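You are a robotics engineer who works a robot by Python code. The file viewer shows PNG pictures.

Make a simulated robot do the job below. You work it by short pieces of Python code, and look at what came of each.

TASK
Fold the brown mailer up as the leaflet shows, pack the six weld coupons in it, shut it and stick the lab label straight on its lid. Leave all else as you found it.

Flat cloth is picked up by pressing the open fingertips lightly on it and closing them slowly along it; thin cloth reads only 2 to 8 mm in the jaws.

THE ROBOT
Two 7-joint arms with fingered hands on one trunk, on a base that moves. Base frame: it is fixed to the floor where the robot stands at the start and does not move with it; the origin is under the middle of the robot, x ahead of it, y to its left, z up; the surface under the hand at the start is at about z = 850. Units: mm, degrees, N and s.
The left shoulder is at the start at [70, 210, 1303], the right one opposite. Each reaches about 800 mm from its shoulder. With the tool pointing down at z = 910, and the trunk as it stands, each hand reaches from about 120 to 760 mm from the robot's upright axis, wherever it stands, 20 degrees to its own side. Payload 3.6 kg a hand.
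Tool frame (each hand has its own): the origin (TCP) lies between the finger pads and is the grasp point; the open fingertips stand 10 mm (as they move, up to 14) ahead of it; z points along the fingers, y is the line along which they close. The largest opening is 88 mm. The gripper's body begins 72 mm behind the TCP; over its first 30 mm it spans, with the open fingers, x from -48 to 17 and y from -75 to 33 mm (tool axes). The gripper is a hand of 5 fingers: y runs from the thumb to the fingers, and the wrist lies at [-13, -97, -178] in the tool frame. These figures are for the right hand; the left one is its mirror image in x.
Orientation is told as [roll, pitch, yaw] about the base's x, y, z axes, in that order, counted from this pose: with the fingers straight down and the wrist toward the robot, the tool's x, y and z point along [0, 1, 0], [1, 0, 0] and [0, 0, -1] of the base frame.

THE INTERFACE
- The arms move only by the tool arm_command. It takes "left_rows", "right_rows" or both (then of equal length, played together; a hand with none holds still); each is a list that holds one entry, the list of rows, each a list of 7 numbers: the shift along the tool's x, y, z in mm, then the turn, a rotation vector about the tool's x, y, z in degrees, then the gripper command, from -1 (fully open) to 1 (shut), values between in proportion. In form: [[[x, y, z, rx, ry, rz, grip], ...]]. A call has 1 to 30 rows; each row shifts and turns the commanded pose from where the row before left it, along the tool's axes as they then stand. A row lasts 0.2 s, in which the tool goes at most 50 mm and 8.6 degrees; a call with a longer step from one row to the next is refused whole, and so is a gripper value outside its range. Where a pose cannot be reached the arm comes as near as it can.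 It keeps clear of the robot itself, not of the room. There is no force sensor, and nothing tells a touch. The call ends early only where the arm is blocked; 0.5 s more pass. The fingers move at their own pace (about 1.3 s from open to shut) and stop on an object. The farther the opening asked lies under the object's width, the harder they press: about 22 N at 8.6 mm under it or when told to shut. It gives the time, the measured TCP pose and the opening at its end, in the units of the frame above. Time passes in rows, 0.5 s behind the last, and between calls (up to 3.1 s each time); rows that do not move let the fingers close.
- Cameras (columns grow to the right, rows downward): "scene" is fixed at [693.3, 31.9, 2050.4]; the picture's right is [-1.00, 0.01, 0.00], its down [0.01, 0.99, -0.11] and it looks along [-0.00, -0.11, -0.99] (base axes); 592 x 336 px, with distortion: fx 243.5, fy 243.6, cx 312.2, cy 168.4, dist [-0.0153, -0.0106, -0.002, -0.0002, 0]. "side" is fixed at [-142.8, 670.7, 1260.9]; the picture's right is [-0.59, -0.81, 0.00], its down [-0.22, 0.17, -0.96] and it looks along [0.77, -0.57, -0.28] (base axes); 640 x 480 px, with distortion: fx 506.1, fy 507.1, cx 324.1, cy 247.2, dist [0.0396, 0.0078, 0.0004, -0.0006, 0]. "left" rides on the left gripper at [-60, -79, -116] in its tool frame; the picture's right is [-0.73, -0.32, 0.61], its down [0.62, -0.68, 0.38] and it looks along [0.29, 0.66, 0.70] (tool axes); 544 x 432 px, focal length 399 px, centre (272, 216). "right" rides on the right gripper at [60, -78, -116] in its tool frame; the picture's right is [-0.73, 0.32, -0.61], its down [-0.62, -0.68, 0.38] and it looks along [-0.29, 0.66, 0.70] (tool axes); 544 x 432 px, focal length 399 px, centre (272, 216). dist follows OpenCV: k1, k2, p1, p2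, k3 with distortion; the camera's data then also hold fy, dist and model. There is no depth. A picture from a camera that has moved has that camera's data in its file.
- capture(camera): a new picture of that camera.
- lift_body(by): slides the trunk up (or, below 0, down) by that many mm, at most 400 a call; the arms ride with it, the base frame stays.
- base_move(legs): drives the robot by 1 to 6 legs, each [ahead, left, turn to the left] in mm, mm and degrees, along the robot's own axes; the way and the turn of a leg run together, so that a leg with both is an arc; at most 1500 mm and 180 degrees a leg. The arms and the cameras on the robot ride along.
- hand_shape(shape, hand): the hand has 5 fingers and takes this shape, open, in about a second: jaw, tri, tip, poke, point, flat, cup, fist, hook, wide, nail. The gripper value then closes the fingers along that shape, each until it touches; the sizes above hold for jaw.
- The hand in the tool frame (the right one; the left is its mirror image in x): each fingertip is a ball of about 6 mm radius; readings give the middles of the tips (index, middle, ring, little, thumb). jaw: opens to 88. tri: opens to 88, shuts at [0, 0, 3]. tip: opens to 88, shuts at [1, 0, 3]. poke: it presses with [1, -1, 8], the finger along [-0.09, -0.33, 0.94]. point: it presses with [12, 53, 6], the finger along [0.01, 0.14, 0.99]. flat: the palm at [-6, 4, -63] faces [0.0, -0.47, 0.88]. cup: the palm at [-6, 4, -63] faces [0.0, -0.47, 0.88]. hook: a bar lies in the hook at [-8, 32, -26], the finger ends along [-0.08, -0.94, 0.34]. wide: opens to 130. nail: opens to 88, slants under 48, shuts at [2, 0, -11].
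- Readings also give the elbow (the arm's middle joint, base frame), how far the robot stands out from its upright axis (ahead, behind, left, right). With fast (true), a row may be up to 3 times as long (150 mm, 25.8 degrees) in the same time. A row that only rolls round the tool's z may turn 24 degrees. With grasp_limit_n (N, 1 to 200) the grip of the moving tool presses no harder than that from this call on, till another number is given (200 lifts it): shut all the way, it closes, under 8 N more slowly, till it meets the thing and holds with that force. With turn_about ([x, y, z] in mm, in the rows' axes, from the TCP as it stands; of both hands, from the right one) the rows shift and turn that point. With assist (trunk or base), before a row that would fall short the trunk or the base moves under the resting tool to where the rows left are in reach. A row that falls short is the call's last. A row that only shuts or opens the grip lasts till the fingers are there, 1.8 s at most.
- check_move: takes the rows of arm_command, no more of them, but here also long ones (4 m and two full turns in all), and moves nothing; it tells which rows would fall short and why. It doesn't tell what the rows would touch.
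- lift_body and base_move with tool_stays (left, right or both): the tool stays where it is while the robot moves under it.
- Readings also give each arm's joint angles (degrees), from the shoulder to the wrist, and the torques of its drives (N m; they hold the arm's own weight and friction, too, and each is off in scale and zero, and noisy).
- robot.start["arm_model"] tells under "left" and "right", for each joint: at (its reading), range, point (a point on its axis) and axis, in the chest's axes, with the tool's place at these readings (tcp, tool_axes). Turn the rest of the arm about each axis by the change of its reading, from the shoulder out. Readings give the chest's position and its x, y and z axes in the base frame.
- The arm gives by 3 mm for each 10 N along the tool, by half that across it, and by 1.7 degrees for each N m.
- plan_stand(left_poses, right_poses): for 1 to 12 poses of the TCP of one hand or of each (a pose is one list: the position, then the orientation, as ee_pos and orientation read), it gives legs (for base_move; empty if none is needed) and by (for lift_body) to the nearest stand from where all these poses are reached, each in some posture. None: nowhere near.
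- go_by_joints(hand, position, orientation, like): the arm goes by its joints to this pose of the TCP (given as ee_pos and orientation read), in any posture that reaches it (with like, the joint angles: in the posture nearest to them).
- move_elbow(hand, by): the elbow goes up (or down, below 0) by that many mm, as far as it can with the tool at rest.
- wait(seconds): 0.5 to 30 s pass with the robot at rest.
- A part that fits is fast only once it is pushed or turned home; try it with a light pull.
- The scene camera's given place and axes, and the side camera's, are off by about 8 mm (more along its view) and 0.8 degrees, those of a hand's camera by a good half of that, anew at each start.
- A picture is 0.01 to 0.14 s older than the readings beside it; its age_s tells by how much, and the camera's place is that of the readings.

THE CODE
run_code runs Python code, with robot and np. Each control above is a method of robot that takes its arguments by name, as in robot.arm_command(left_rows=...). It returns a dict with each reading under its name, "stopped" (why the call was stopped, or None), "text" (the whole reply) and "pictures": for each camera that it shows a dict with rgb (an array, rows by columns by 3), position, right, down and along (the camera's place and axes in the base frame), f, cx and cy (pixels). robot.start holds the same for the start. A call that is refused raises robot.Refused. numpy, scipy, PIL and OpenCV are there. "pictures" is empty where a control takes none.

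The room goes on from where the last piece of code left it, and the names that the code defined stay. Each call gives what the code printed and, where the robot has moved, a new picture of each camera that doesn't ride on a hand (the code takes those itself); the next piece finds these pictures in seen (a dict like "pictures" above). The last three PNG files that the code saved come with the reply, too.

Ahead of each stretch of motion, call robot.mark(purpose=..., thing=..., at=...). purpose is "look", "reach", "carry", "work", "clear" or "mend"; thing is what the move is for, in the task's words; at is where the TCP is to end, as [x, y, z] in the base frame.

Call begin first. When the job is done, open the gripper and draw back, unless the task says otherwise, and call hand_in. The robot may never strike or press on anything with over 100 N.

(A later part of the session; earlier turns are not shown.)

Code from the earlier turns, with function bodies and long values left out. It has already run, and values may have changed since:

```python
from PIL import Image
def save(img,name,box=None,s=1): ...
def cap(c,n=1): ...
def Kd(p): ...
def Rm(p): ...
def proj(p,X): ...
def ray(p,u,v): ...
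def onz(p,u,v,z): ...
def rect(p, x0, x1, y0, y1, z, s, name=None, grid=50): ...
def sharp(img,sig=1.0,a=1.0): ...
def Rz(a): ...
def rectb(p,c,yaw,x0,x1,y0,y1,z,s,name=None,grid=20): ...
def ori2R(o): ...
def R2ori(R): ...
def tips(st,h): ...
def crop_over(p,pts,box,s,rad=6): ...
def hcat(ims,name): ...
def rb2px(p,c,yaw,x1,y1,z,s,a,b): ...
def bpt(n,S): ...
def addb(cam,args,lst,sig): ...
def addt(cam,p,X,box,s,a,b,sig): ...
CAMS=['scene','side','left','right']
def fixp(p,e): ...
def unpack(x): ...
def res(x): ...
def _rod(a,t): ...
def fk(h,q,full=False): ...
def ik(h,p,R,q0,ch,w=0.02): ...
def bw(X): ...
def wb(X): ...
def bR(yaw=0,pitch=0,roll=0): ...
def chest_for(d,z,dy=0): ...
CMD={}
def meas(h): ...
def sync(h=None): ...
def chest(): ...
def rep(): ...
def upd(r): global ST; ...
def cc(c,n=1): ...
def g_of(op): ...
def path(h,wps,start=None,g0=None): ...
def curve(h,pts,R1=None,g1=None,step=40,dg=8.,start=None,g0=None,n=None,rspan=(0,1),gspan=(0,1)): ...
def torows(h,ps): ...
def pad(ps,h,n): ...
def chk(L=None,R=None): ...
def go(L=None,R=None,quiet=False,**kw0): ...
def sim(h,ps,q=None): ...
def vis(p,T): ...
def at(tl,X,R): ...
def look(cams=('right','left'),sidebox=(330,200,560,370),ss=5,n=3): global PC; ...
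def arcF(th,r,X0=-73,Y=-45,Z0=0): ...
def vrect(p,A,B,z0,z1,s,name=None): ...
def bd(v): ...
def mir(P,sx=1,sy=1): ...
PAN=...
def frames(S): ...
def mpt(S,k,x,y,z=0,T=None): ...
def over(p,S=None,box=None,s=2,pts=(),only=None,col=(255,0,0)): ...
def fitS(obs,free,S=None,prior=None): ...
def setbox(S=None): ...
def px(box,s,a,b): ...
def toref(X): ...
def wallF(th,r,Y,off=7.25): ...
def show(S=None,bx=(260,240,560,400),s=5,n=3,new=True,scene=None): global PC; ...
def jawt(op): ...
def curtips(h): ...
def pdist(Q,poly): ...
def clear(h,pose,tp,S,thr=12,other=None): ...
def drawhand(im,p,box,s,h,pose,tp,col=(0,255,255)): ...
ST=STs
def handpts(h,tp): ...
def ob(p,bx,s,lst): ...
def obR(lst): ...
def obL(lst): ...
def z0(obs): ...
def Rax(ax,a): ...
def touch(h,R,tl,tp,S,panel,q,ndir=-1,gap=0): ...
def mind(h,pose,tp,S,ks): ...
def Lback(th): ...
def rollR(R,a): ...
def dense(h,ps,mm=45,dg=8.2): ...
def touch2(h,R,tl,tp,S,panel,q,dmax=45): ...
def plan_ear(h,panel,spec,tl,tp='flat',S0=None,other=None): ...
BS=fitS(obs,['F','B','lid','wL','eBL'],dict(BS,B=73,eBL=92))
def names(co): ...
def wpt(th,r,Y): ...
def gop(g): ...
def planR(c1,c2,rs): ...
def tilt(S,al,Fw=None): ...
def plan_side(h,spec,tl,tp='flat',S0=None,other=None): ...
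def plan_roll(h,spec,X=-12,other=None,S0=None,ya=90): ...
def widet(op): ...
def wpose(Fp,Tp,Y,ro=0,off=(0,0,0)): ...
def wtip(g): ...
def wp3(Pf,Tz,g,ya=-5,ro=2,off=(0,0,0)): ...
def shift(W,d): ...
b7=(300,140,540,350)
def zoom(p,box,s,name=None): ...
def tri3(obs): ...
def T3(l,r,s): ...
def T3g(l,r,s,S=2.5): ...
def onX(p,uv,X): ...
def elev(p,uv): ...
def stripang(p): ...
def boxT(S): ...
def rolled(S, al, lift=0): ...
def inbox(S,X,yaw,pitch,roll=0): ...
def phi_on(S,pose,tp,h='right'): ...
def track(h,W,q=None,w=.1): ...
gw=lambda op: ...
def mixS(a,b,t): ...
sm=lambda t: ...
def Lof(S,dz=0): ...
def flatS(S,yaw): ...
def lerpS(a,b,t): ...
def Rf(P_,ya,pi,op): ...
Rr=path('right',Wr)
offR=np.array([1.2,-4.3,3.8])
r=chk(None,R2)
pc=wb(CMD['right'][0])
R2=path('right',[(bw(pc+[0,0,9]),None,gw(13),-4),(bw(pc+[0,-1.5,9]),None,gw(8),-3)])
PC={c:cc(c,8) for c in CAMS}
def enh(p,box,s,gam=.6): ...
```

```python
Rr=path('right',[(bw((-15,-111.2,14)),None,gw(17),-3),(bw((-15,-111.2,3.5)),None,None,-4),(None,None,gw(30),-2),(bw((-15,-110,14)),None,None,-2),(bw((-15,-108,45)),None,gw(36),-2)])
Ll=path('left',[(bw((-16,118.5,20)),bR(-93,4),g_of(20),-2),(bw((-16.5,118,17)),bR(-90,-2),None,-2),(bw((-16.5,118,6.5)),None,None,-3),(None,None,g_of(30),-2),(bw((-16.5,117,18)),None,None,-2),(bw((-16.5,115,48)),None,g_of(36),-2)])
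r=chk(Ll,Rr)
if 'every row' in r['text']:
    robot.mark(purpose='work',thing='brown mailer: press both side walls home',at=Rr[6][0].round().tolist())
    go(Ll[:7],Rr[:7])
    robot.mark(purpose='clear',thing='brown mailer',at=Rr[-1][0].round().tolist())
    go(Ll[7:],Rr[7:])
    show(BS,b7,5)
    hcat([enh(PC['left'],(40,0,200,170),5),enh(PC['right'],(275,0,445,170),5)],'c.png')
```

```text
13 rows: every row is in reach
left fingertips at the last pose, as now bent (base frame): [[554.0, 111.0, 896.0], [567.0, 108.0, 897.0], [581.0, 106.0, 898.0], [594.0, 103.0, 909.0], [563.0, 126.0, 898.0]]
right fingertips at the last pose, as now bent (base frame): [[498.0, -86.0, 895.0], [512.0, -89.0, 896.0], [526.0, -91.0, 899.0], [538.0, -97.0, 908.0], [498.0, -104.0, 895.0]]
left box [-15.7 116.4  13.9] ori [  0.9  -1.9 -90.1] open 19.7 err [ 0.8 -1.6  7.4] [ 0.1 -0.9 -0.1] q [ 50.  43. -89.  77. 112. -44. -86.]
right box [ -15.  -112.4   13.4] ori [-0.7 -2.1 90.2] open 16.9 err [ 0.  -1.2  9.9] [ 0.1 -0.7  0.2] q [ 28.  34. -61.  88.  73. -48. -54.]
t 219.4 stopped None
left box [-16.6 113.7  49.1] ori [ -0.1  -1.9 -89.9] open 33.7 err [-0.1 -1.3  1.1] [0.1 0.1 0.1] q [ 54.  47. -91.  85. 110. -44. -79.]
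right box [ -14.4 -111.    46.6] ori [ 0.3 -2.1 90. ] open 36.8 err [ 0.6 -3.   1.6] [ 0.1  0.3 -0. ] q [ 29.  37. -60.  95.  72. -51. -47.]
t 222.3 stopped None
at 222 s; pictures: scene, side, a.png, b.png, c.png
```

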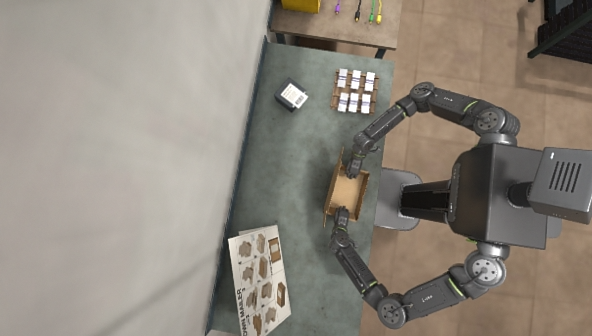

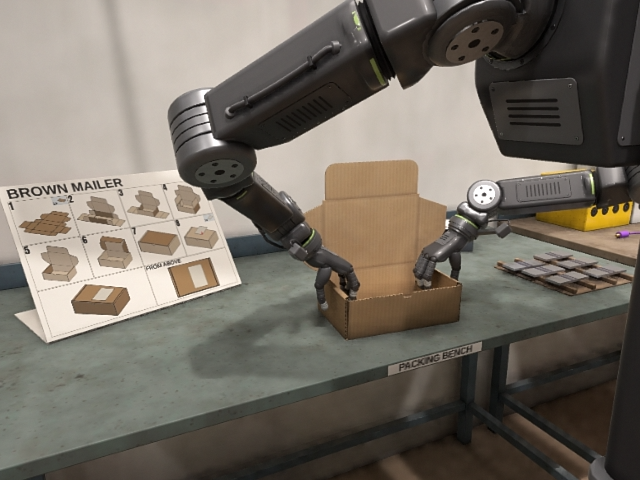

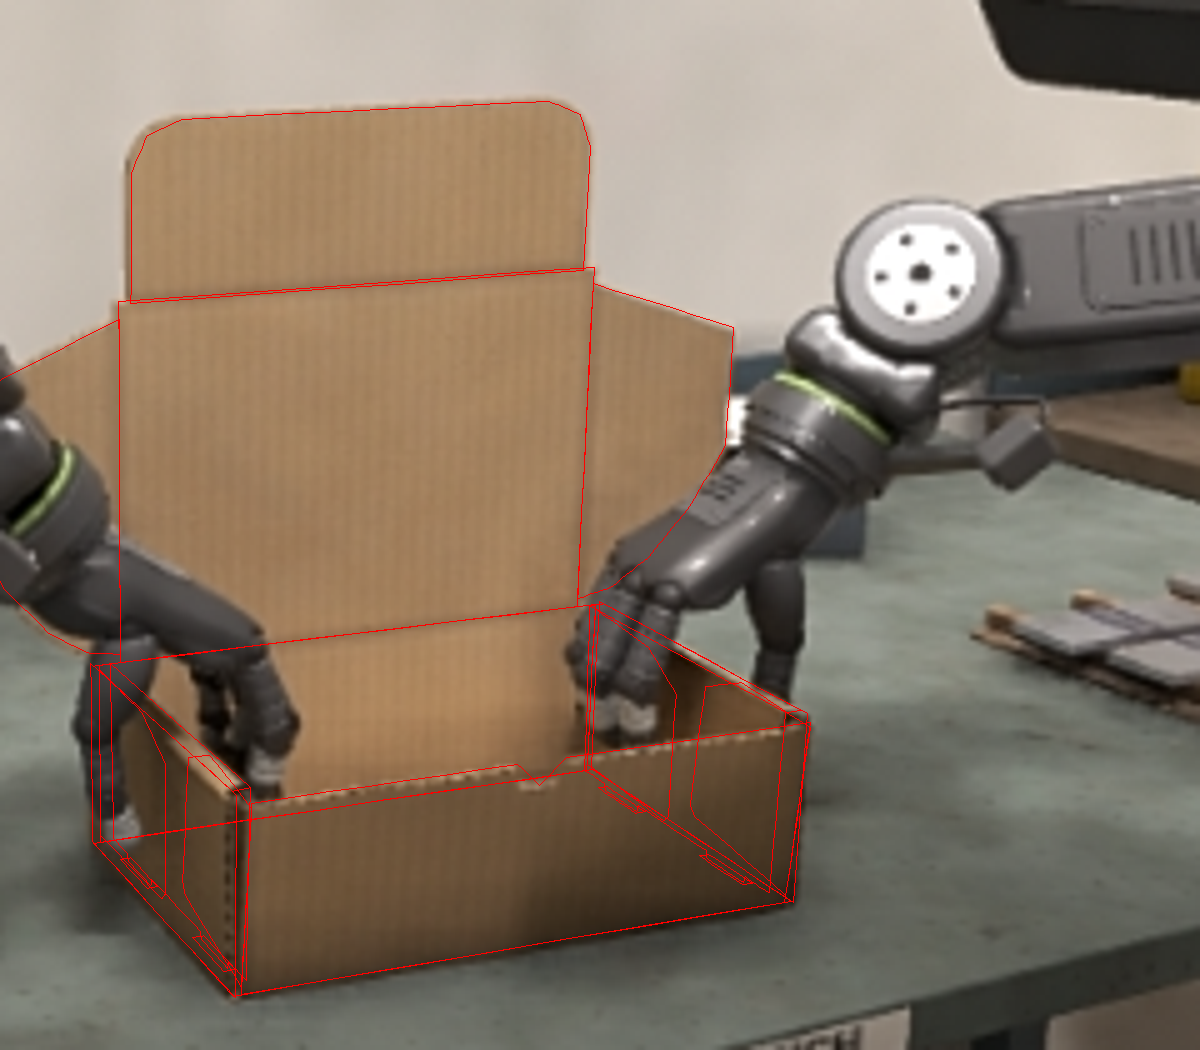

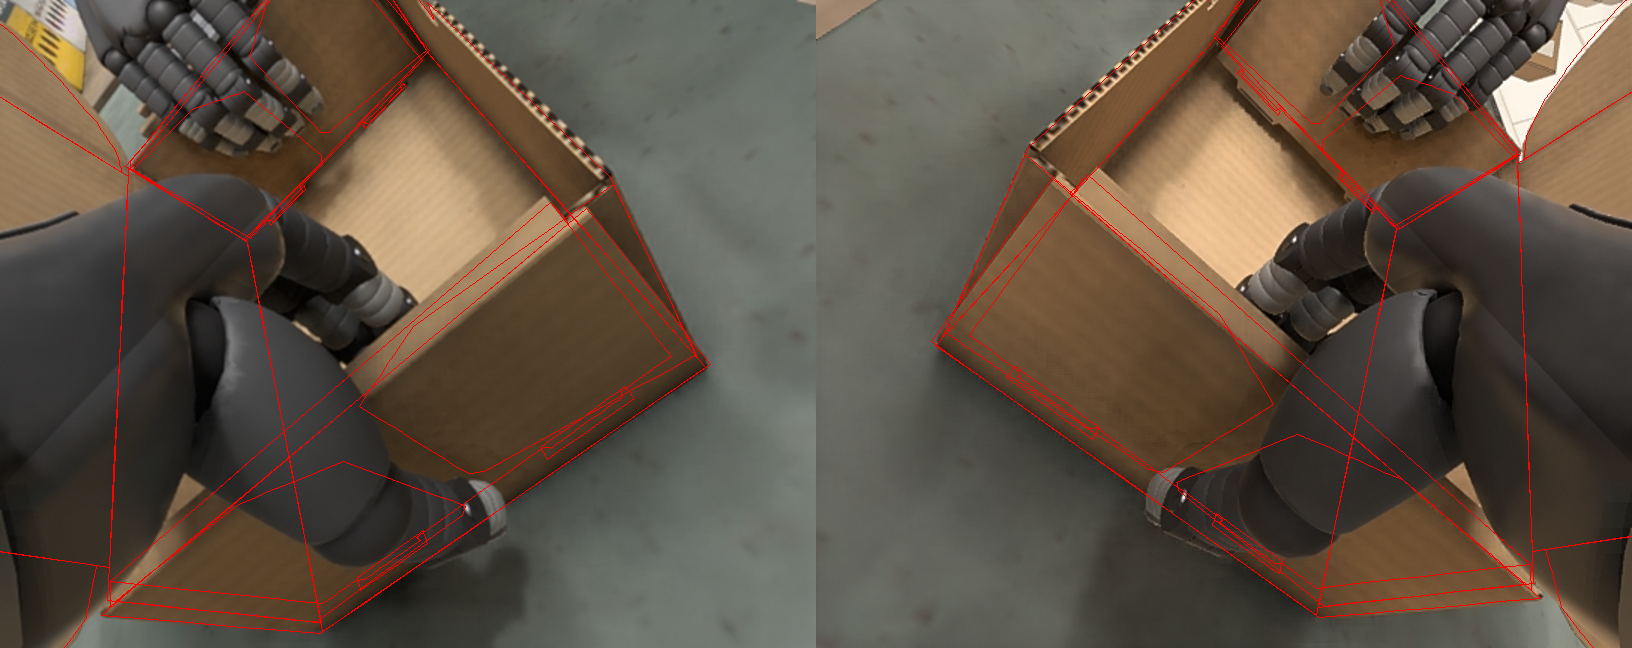

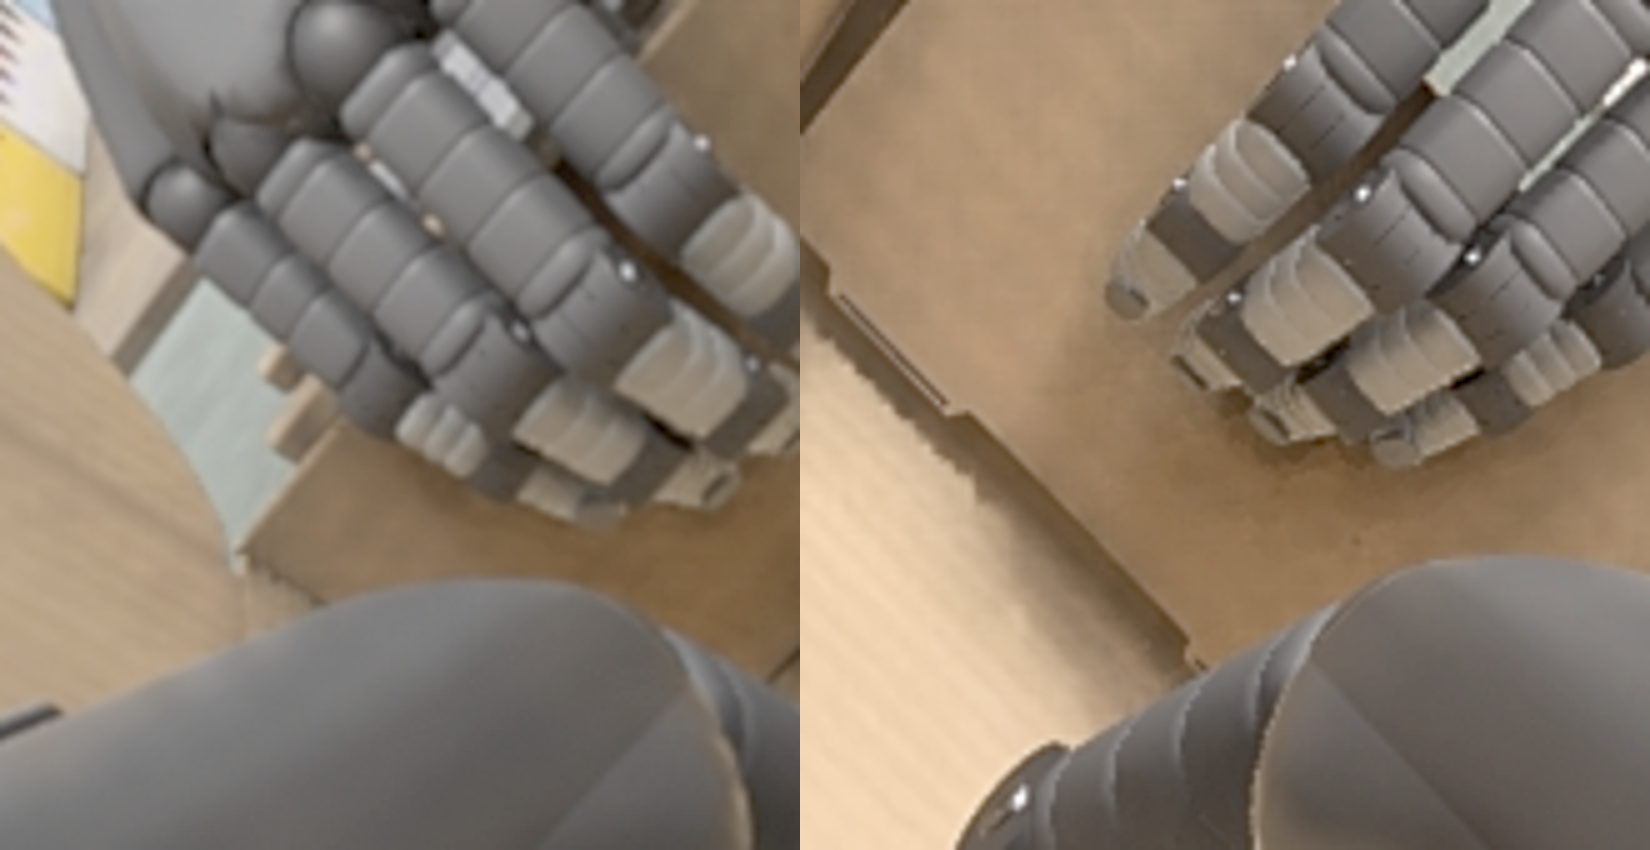

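```python
PC={c:cc(c,10) for c in CAMS}
enh(PC['right'],(255,20,335,100),14).save('a.png'); enh(PC['left'],(225,25,305,105),14).save('b.png')
hcat([zoom(PC['left'],(340,100,430,185),9),zoom(PC['right'],(130,75,220,160),9)],'c.png')
```

```text
at 222 s; pictures: a.png, b.png, c.png
```

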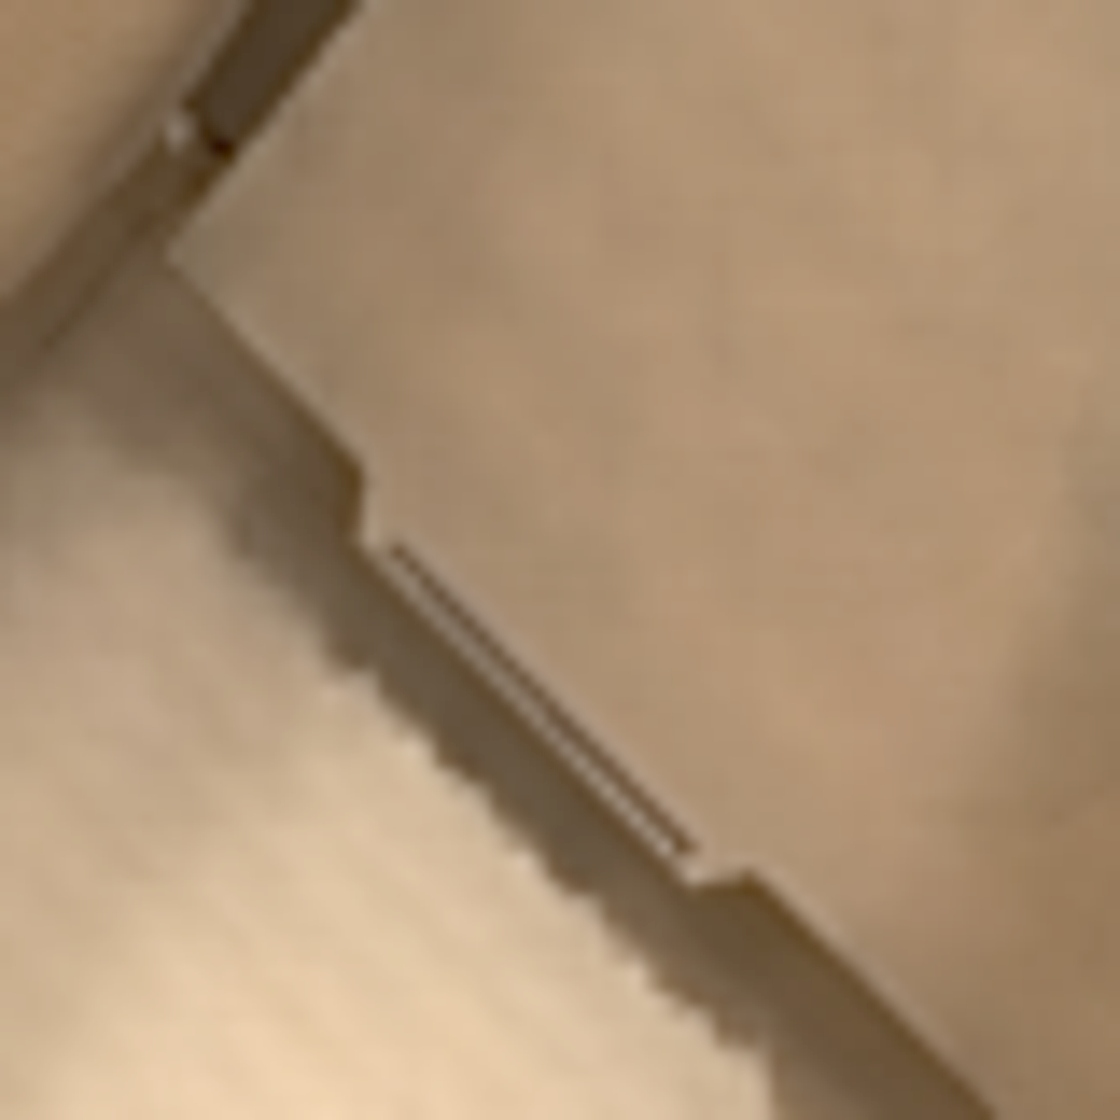

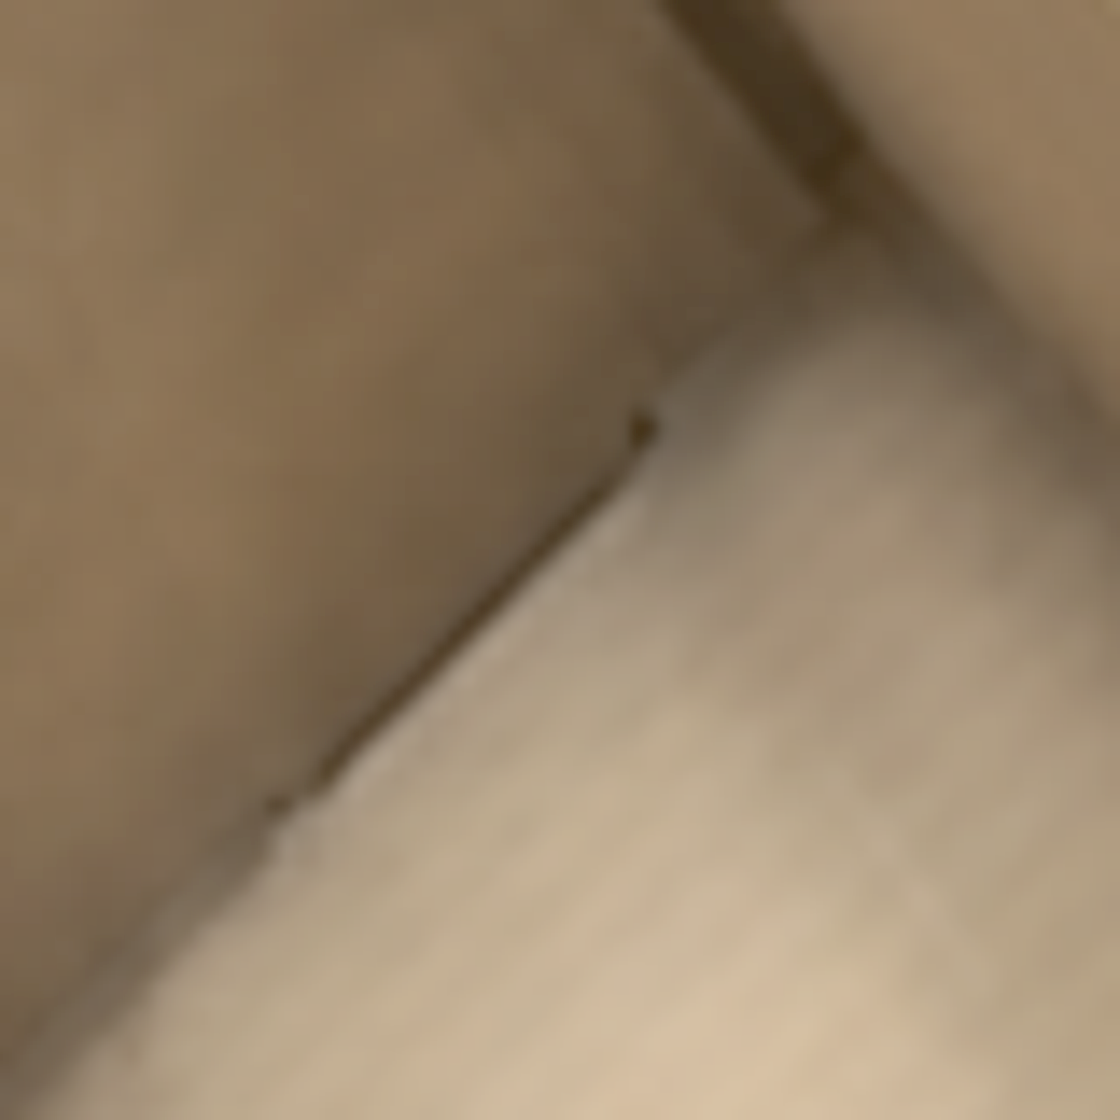

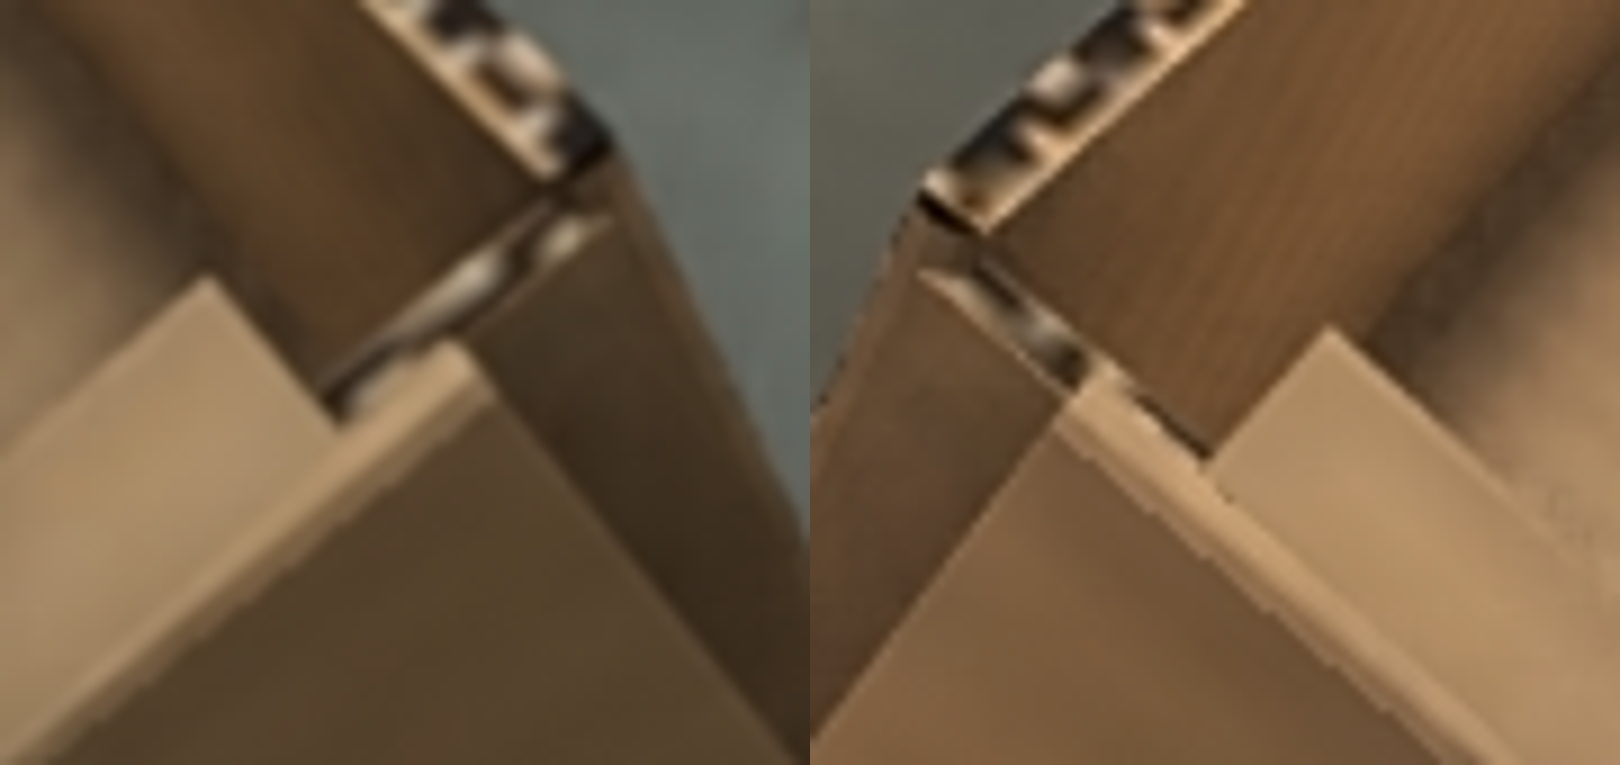

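```python
offR=np.array([.7,-3.2,1.8]); offL=np.array([0,-1,.8])
S3=dict(BS,sL=78,iL=85)
def Rt(P_,ya,pi,op): R=bR(ya,pi); return at(jawt(op)[4],np.array(P_,float)-offR,R),R,gw(op)
w0=(bw((-16,-108,95)),bR(90,-6),gw(40)); w1=Rt((-99,-5,92),65,-24,50); w2=Rt((-97,0,66),65,-24,50); w3=Rt((-79.7,0,66),65,-24,50)
Rr=path('right',[(*w0,-2)]); Rr+=curve('right',[w0[0]+bd((-10,20,25)),w1[0]+bd((0,-15,20)),w1[0]],w1[1],w1[2],start=w0[:2],g0=w0[2],n=4); Rr+=path('right',[(*w2,-1),(*w3,-4)],start=w1[:2],g0=w1[2])
Ll=path('left',[(bw(np.array([-16.5,108,30])-offL),bR(-90,1),g_of(40),-2),(bw(np.array([-16.5,107.5,14])-offL),None,None,-2),(bw(np.array([-16.5,107.5,5])-offL),None,None,-2)])
LP=(bw((-16.5,107.5,11)),bR(-90,1))
print(clear('left',LP,jawt(40),S3,6))
for w in Rr: print(wb(w[0]).round(),clear('right',(w[0]+bd(offR),w[1]),jawt((1-w[2])*65),S3,14,other=(LP,jawt(40))))
print(track('right',Rr)[::3]); r=chk(Ll,Rr)
```

```text
base:middle2 -1,index2 -0,ring2 2 | eFL:palm -0 | eBL:palm 4 | oL:palm -1,thumb0 0 | sL:palm -6,thumb0 0 | iL:palm -6,index2 -0,middle2 0 | table:middle2 2,index2 2,thumb2 3
[ -16. -108.   70.] eFR:thumb2 13 | oR:thumb2 11
[ -16. -108.   95.] 
[-34. -77. 111.] 
[-54. -44. 116.] 
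[-73. -10. 116.] 
[-88.  24. 105.] F:thumb2 14
[-86.  29.  79.] F:index2 7,thumb2 7,thumb1 11
[-82.  29.  79.] F:thumb2 3,thumb1 7,index2 9
[-77.  29.  79.] F:thumb2 -1,thumb1 2,index2 12
[-73.  29.  79.] F:thumb2 -6,thumb1 -2
[-69.  29.  79.] F:thumb2 -8,thumb1 -6
[(array([ 30.,  38., -59.,  98.,  74., -52., -46.]), np.float64(0.0), 29), (array([ 19.,  36., -54., 113.,  52., -44., -22.]), np.float64(0.2), 31), (array([  2.,  20., -50., 108.,  25., -33., -12.]), np.float64(0.0), 36), (array([  5.,  20., -51., 106.,  28., -32., -12.]), np.float64(0.0), 38)]
11 rows: every row is in reach
left fingertips at the last pose, as now bent (base frame): [[549.0, 93.0, 851.0], [562.0, 89.0, 852.0], [575.0, 85.0, 855.0], [587.0, 79.0, 865.0], [567.0, 138.0, 852.0]]
right fingertips at the last pose, as now bent (base frame): [[498.0, 70.0, 939.0], [509.0, 60.0, 939.0], [518.0, 50.0, 942.0], [527.0, 40.0, 952.0], [472.0, 32.0, 920.0]]
at 222 s; pictures: scene, side
```

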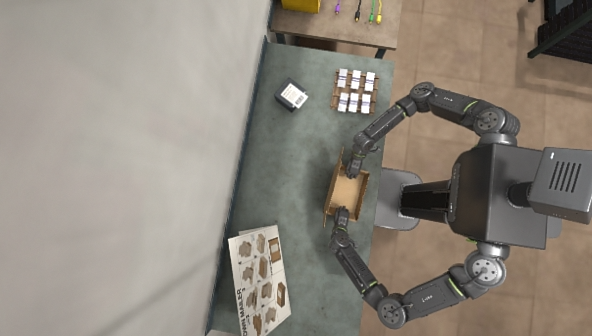

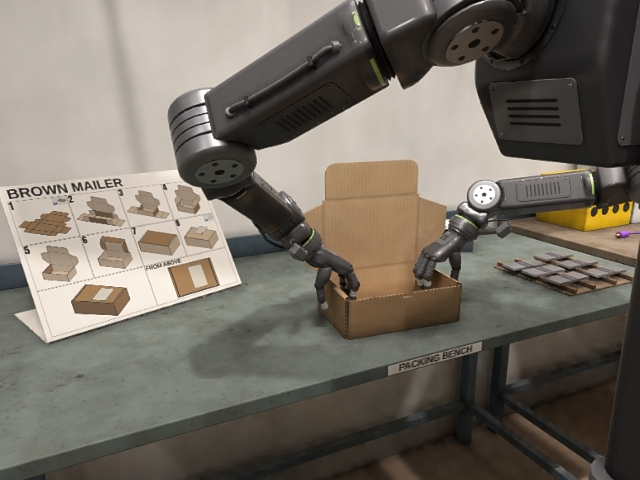

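```python
w1=Rt((-100,14,92),68,-26,50); w2=Rt((-98,18,65),68,-26,50); w3=Rt((-80,18,65),68,-26,50); w4=Rt((-96,18,66),68,-26,50)
Rr=path('right',[(*w0,-2)]); Rr+=curve('right',[w0[0]+bd((-10,20,25)),w1[0]+bd((0,-15,20)),w1[0]],w1[1],w1[2],start=w0[:2],g0=w0[2],n=4); Rr+=path('right',[(*w2,-1),(*w3,-4),(*w3,-1)],start=w1[:2],g0=w1[2])
print([clear('right',(w[0]+bd(offR),w[1]),jawt((1-w[2])*65),S3,14,other=(LP,jawt(40))) for w in Rr[4:]])
r=chk(Ll,Rr)
if 'every row' in r['text']:
    robot.mark(purpose='mend',thing='brown mailer: front wall upright',at=w3[0].round().tolist())
    go(Ll,Rr)
    S4=dict(S3,F=90)
    show(S4,b7,5)
```

```text
['', '', 'F:index2 6,thumb2 8,thumb1 12', 'F:thumb2 4,thumb1 7,index2 8', 'F:thumb2 -1,thumb1 3,index2 10', 'F:thumb2 -5,thumb1 -2,index2 13', 'F:thumb2 -8,thumb1 -6,thumb0 14', 'F:thumb2 -8,thumb1 -6,thumb0 14']
12 rows: every row is in reach
left fingertips at the last pose, as now bent (base frame): [[549.0, 93.0, 851.0], [562.0, 89.0, 852.0], [575.0, 85.0, 855.0], [587.0, 79.0, 865.0], [567.0, 138.0, 852.0]]
right fingertips at the last pose, as now bent (base frame): [[500.0, 88.0, 940.0], [512.0, 79.0, 940.0], [521.0, 69.0, 943.0], [530.0, 59.0, 952.0], [477.0, 50.0, 919.0]]
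left box [-17.5 108.8  12.3] ori [  0.3   0.1 -90.1] open 39.9 err [-1.   0.3  8.1] [-0.9 -0.3 -0.1] q [ 51.  42. -91.  78. 108. -43. -81.]
right box [-72.6  43.4  83.5] ori [  0.4 -25.9  68.2] open 52.8 err [-2.1 -3.2  4.8] [0.  0.4 0.4] q [ 10.  22. -56. 104.  32. -29. -13.]
t 225.3 stopped None
at 225 s; pictures: scene, side, a.png, b.png
```

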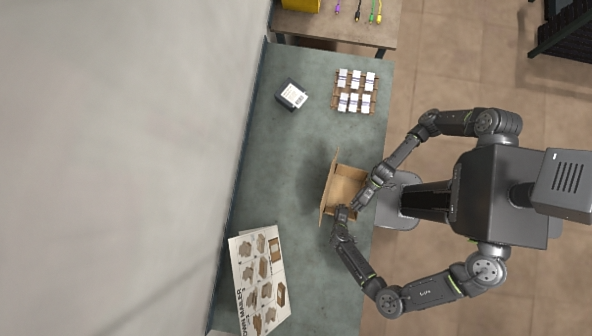

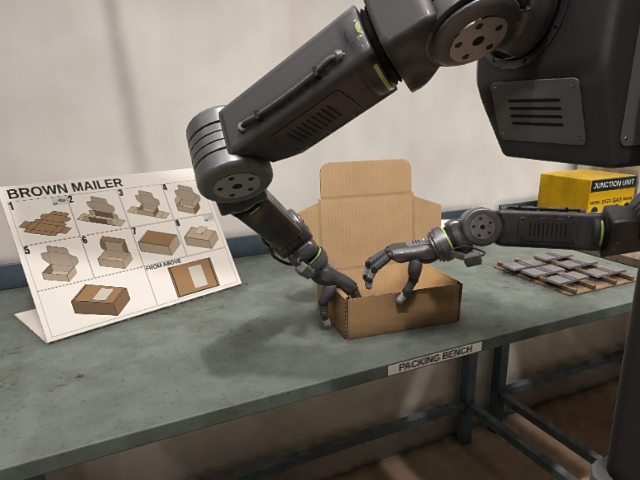

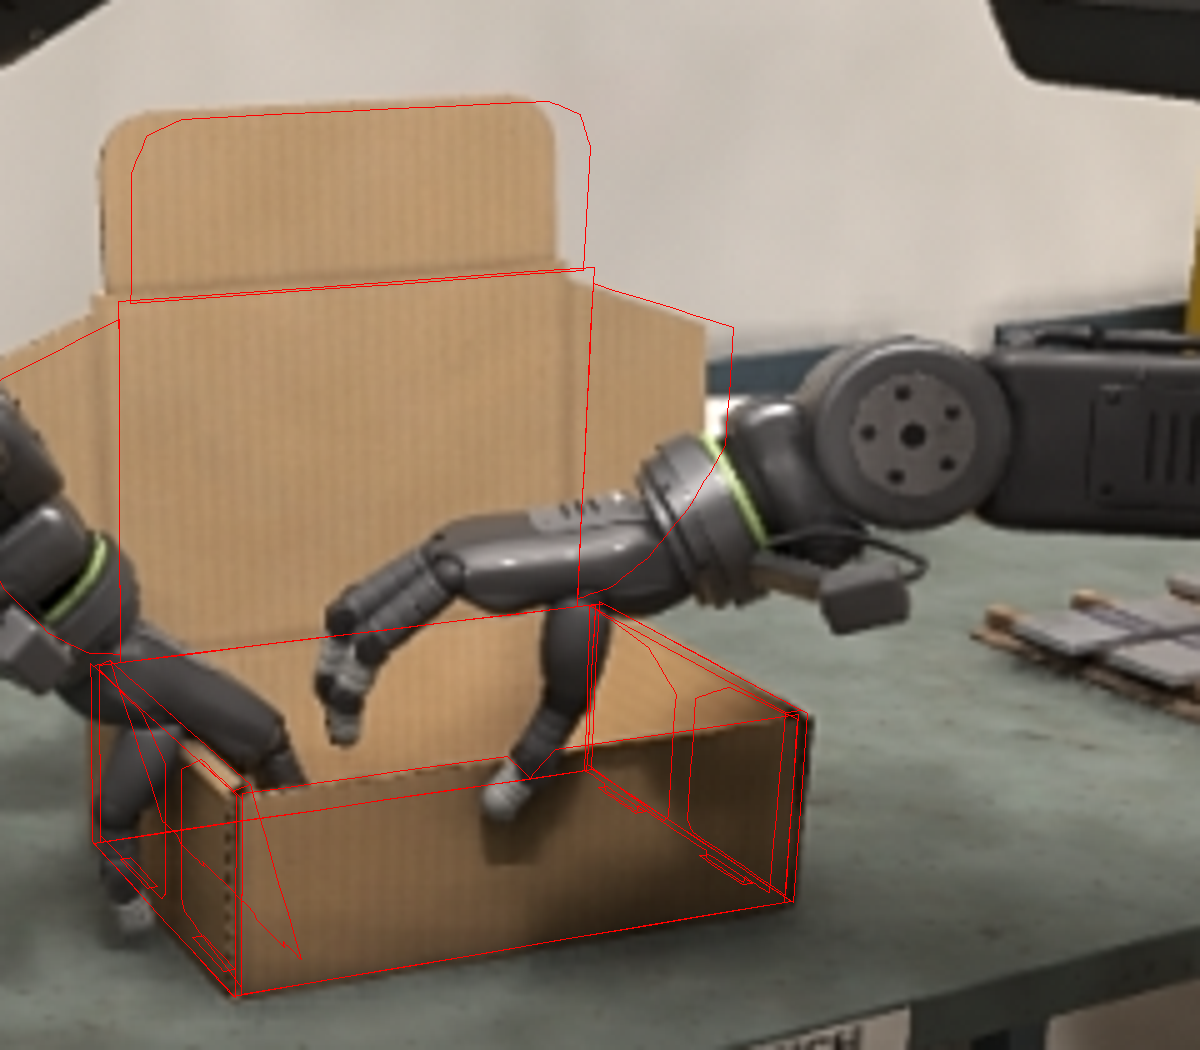

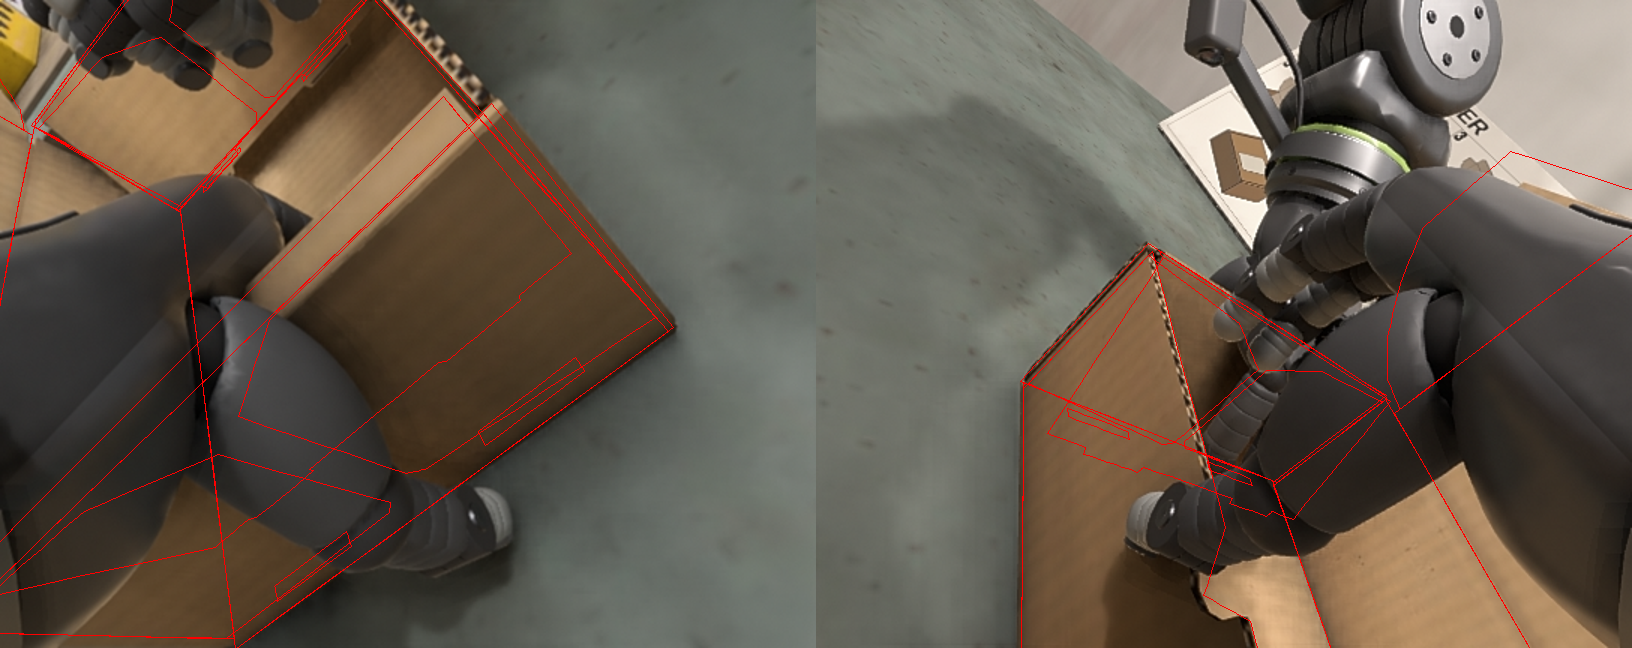

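```python
print(BS)
print(PAN)
show(BS,b7,5,new=True,scene=(290,90,420,240))
```

```text
{'x': np.float64(1.4534198803920568), 'y': np.float64(19.982407074567863), 'yaw': np.float64(-5.9441045775897505), 'z': 0, 'rx': 0, 'ry': 0, 'F': np.float64(83.9564001134786), 'B': 90.3, 'lid': 0, 'tuck': np.float64(1.1903566010630395), 'eFL': 94, 'eBL': np.float64(90.96094330536144), 'wL': np.float64(10.960419135212282), 'oL': 90, 'sL': 88, 'iL': 92, 'eFR': 89, 'eBR': 92.5, 'wR': 1, 'oR': 90, 'sR': 90, 'iR': 90}
{'base': (None, None, None, [(-75.5, -118.0), (75.5, -118.0), (75.5, 118.0), (-75.5, 118.0)]), 'F': ('base', (-75.5, 0), (0, 1), [(-75.5, 115), (-153.0, 115), (-153.0, 10), (-143, 0), (-153.0, -10), (-153.0, -115), (-75.5, -115)]), 'B': ('base', (75.5, 0), (0, -1), [(75.5, 115), (153.0, 115), (153.0, -115), (75.5, -115)]), 'lid': ('B', (153.0, 0), (0, -1), [(153.0, 106), (302, 106), (302, -106), (153.0, -106)]), 'tuck': ('lid', (301, 0), (0, -1), [(301, 101), (352, 101), (366, 95), (372, 80), (372, -80), (366, -95), (352, -101), (301, -101)]), 'eFL': ('F', (0, 115), (1, 0), [(-78.5, 115), (-151, 115), (-148.5, 162.5), (-135.7, 186.7), (-82, 186.7), (-78.5, 183)]), 'eBL': ('B', (0, 115), (1, 0), [(78.5, 115), (151, 115), (148.5, 162.5), (135.7, 186.7), (82, 186.7), (78.5, 183)]), 'wL': ('lid', (0, 106), (1, 0), [(156.5, 106), (160, 122), (172, 140), (193, 159), (219, 175.3), (271.5, 175.3), (295, 106)]), 'oL': ('base', (0, 118.0), (1, 0), [(-77, 118.0), (77, 118.0), (77, 196), (-77, 196)]), 'sL': ('oL', (0, 196), (1, 0), [(-73, 196), (73, 196), (73, 203), (-73, 203)]), 'iL': ('sL', (0, 203), (1, 0), [(-73, 203), (73, 203), (70.6, 278.5), (54, 278.5), (53, 281.5), (27, 281.5), (26, 278.5), (-26, 278.5), (-27, 281.5), (-53, 281.5), (-54, 278.5), (-70.6, 278.5)]), 'eFR': ('F',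 (0, -115), (-1, 0), [(-78.5, -115), (-151, -115), (-148.5, -162.5), (-135.7, -186.7), (-82, -186.7), (-78.5, -183)]), 'eBR': ('B', (0, -115), (-1, 0), [(78.5, -115), (151, -115), (148.5, -162.5), (135.7, -186.7), (82, -186.7), (78.5, -183)]), 'wR': ('lid', (0, -106), (-1, 0), [(156.5, -106), (160, -122), (172, -140), (193, -159), (219, -175.3), (271.5, -175.3), (295, -106)]), 'oR': ('base', (0, -118.0), (-1, 0), [(-77, -118.0), (77, -118.0), (77, -196), (-77, -196)]), 'sR': ('oR', (0, -196), (-1, 0), [(-73, -196), (73, -196), (73, -203), (-73, -203)]), 'iR': ('sR', (0, -203), (-1, 0), [(-73, -203), (73, -203), (70.6, -278.5), (54, -278.5), (53, -281.5), (27, -281.5), (26, -278.5), (-26, -278.5), (-27, -281.5), (-53, -281.5), (-54, -278.5), (-70.6, -278.5)])}
at 225 s; pictures: a.png, b.png, c.png
```

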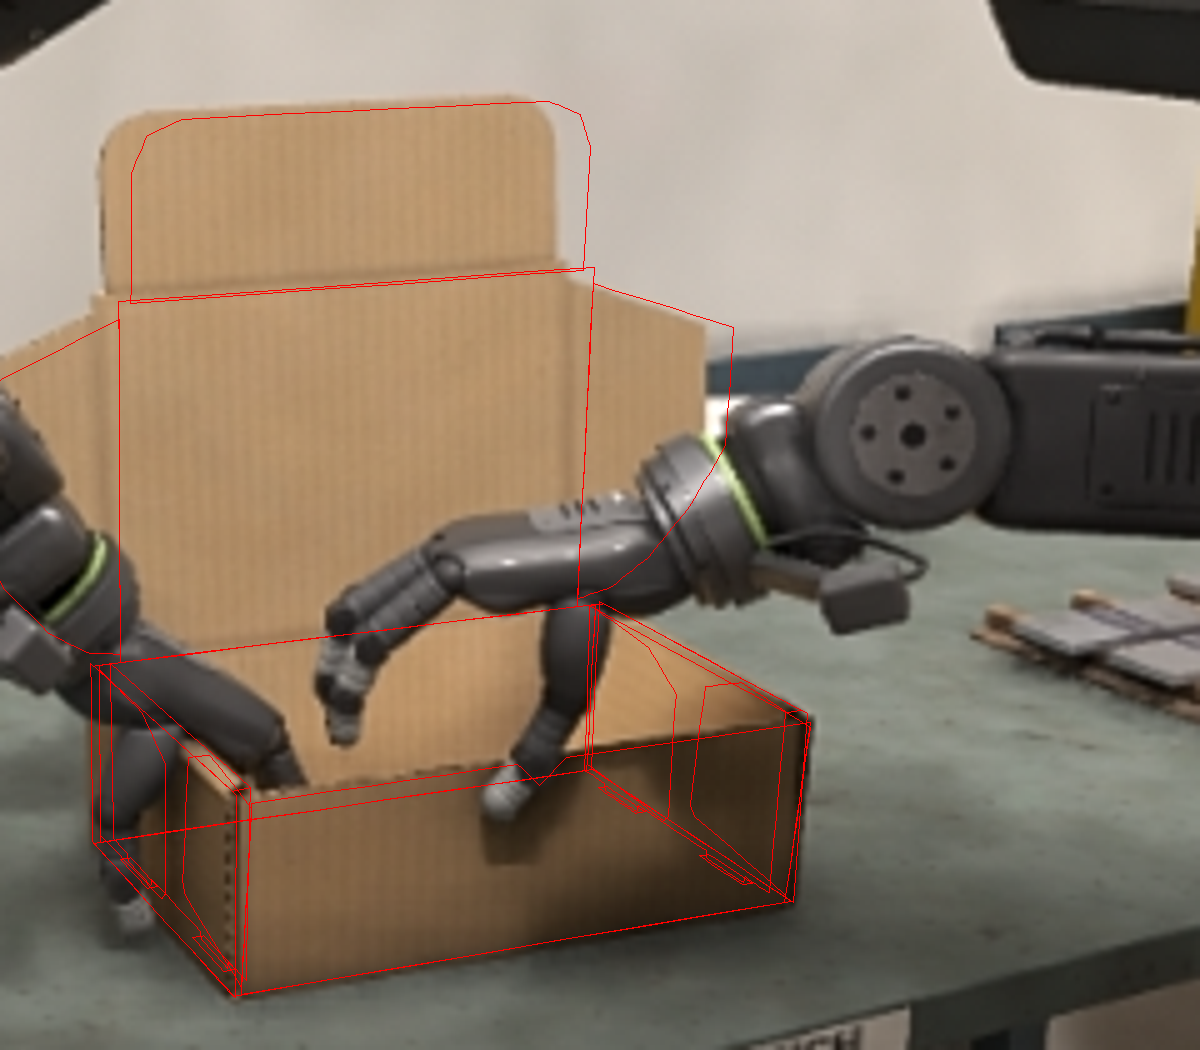

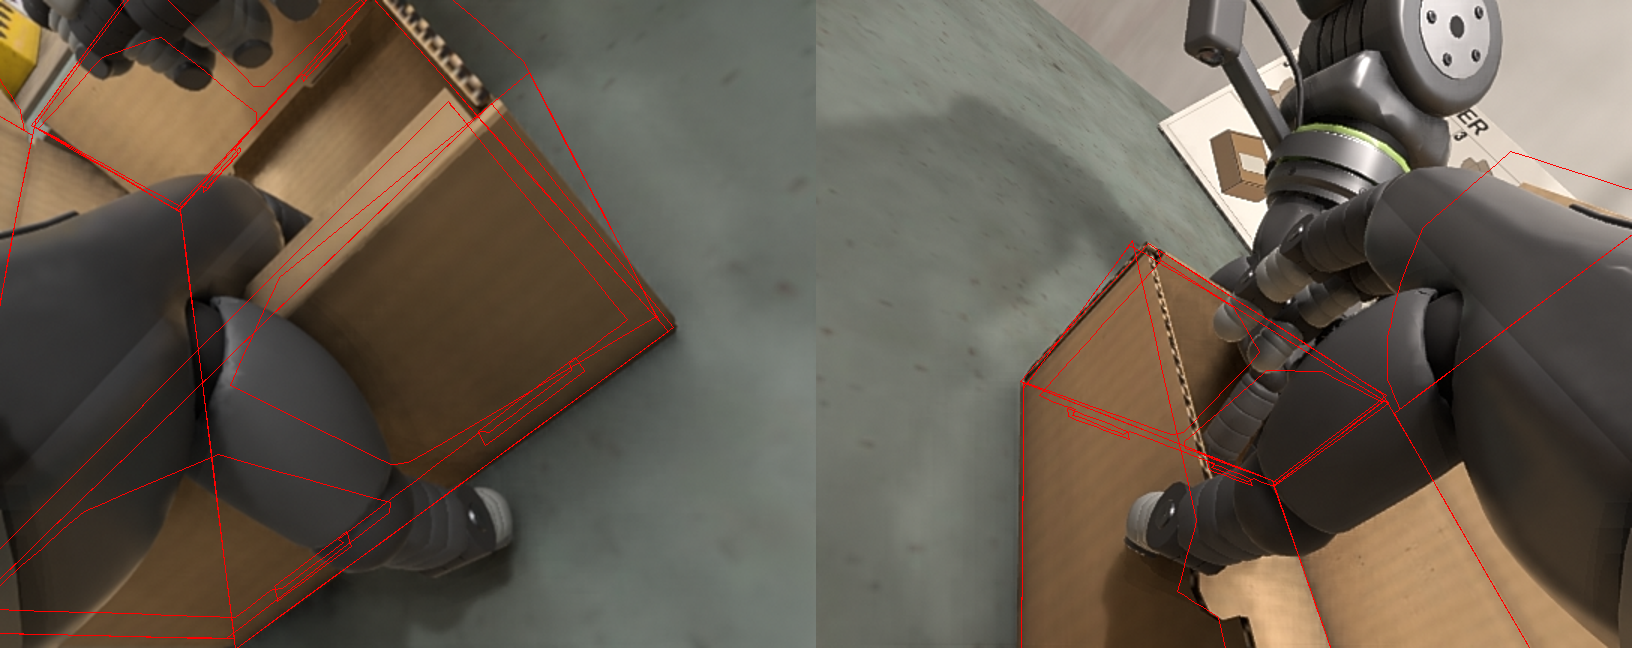

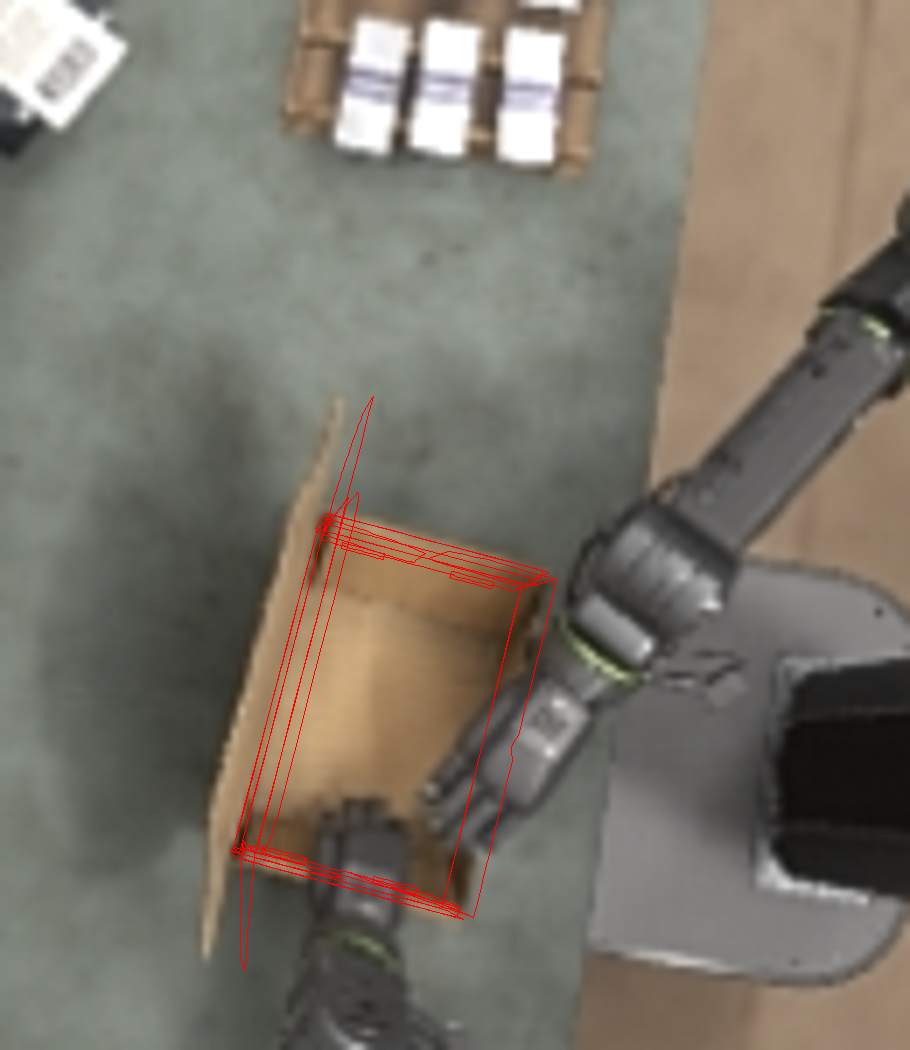

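```python
pl=cc('left',8); PC['left']=pl
zoom(pl,(0,0,280,200),6,'a.png')
zoom(PC['side'],(400,250,480,310),16,'b.png')
zoom(PC['right'],(150,140,330,320),7,'c.png')
```

```text
at 225 s; pictures: a.png, b.png, c.png
```

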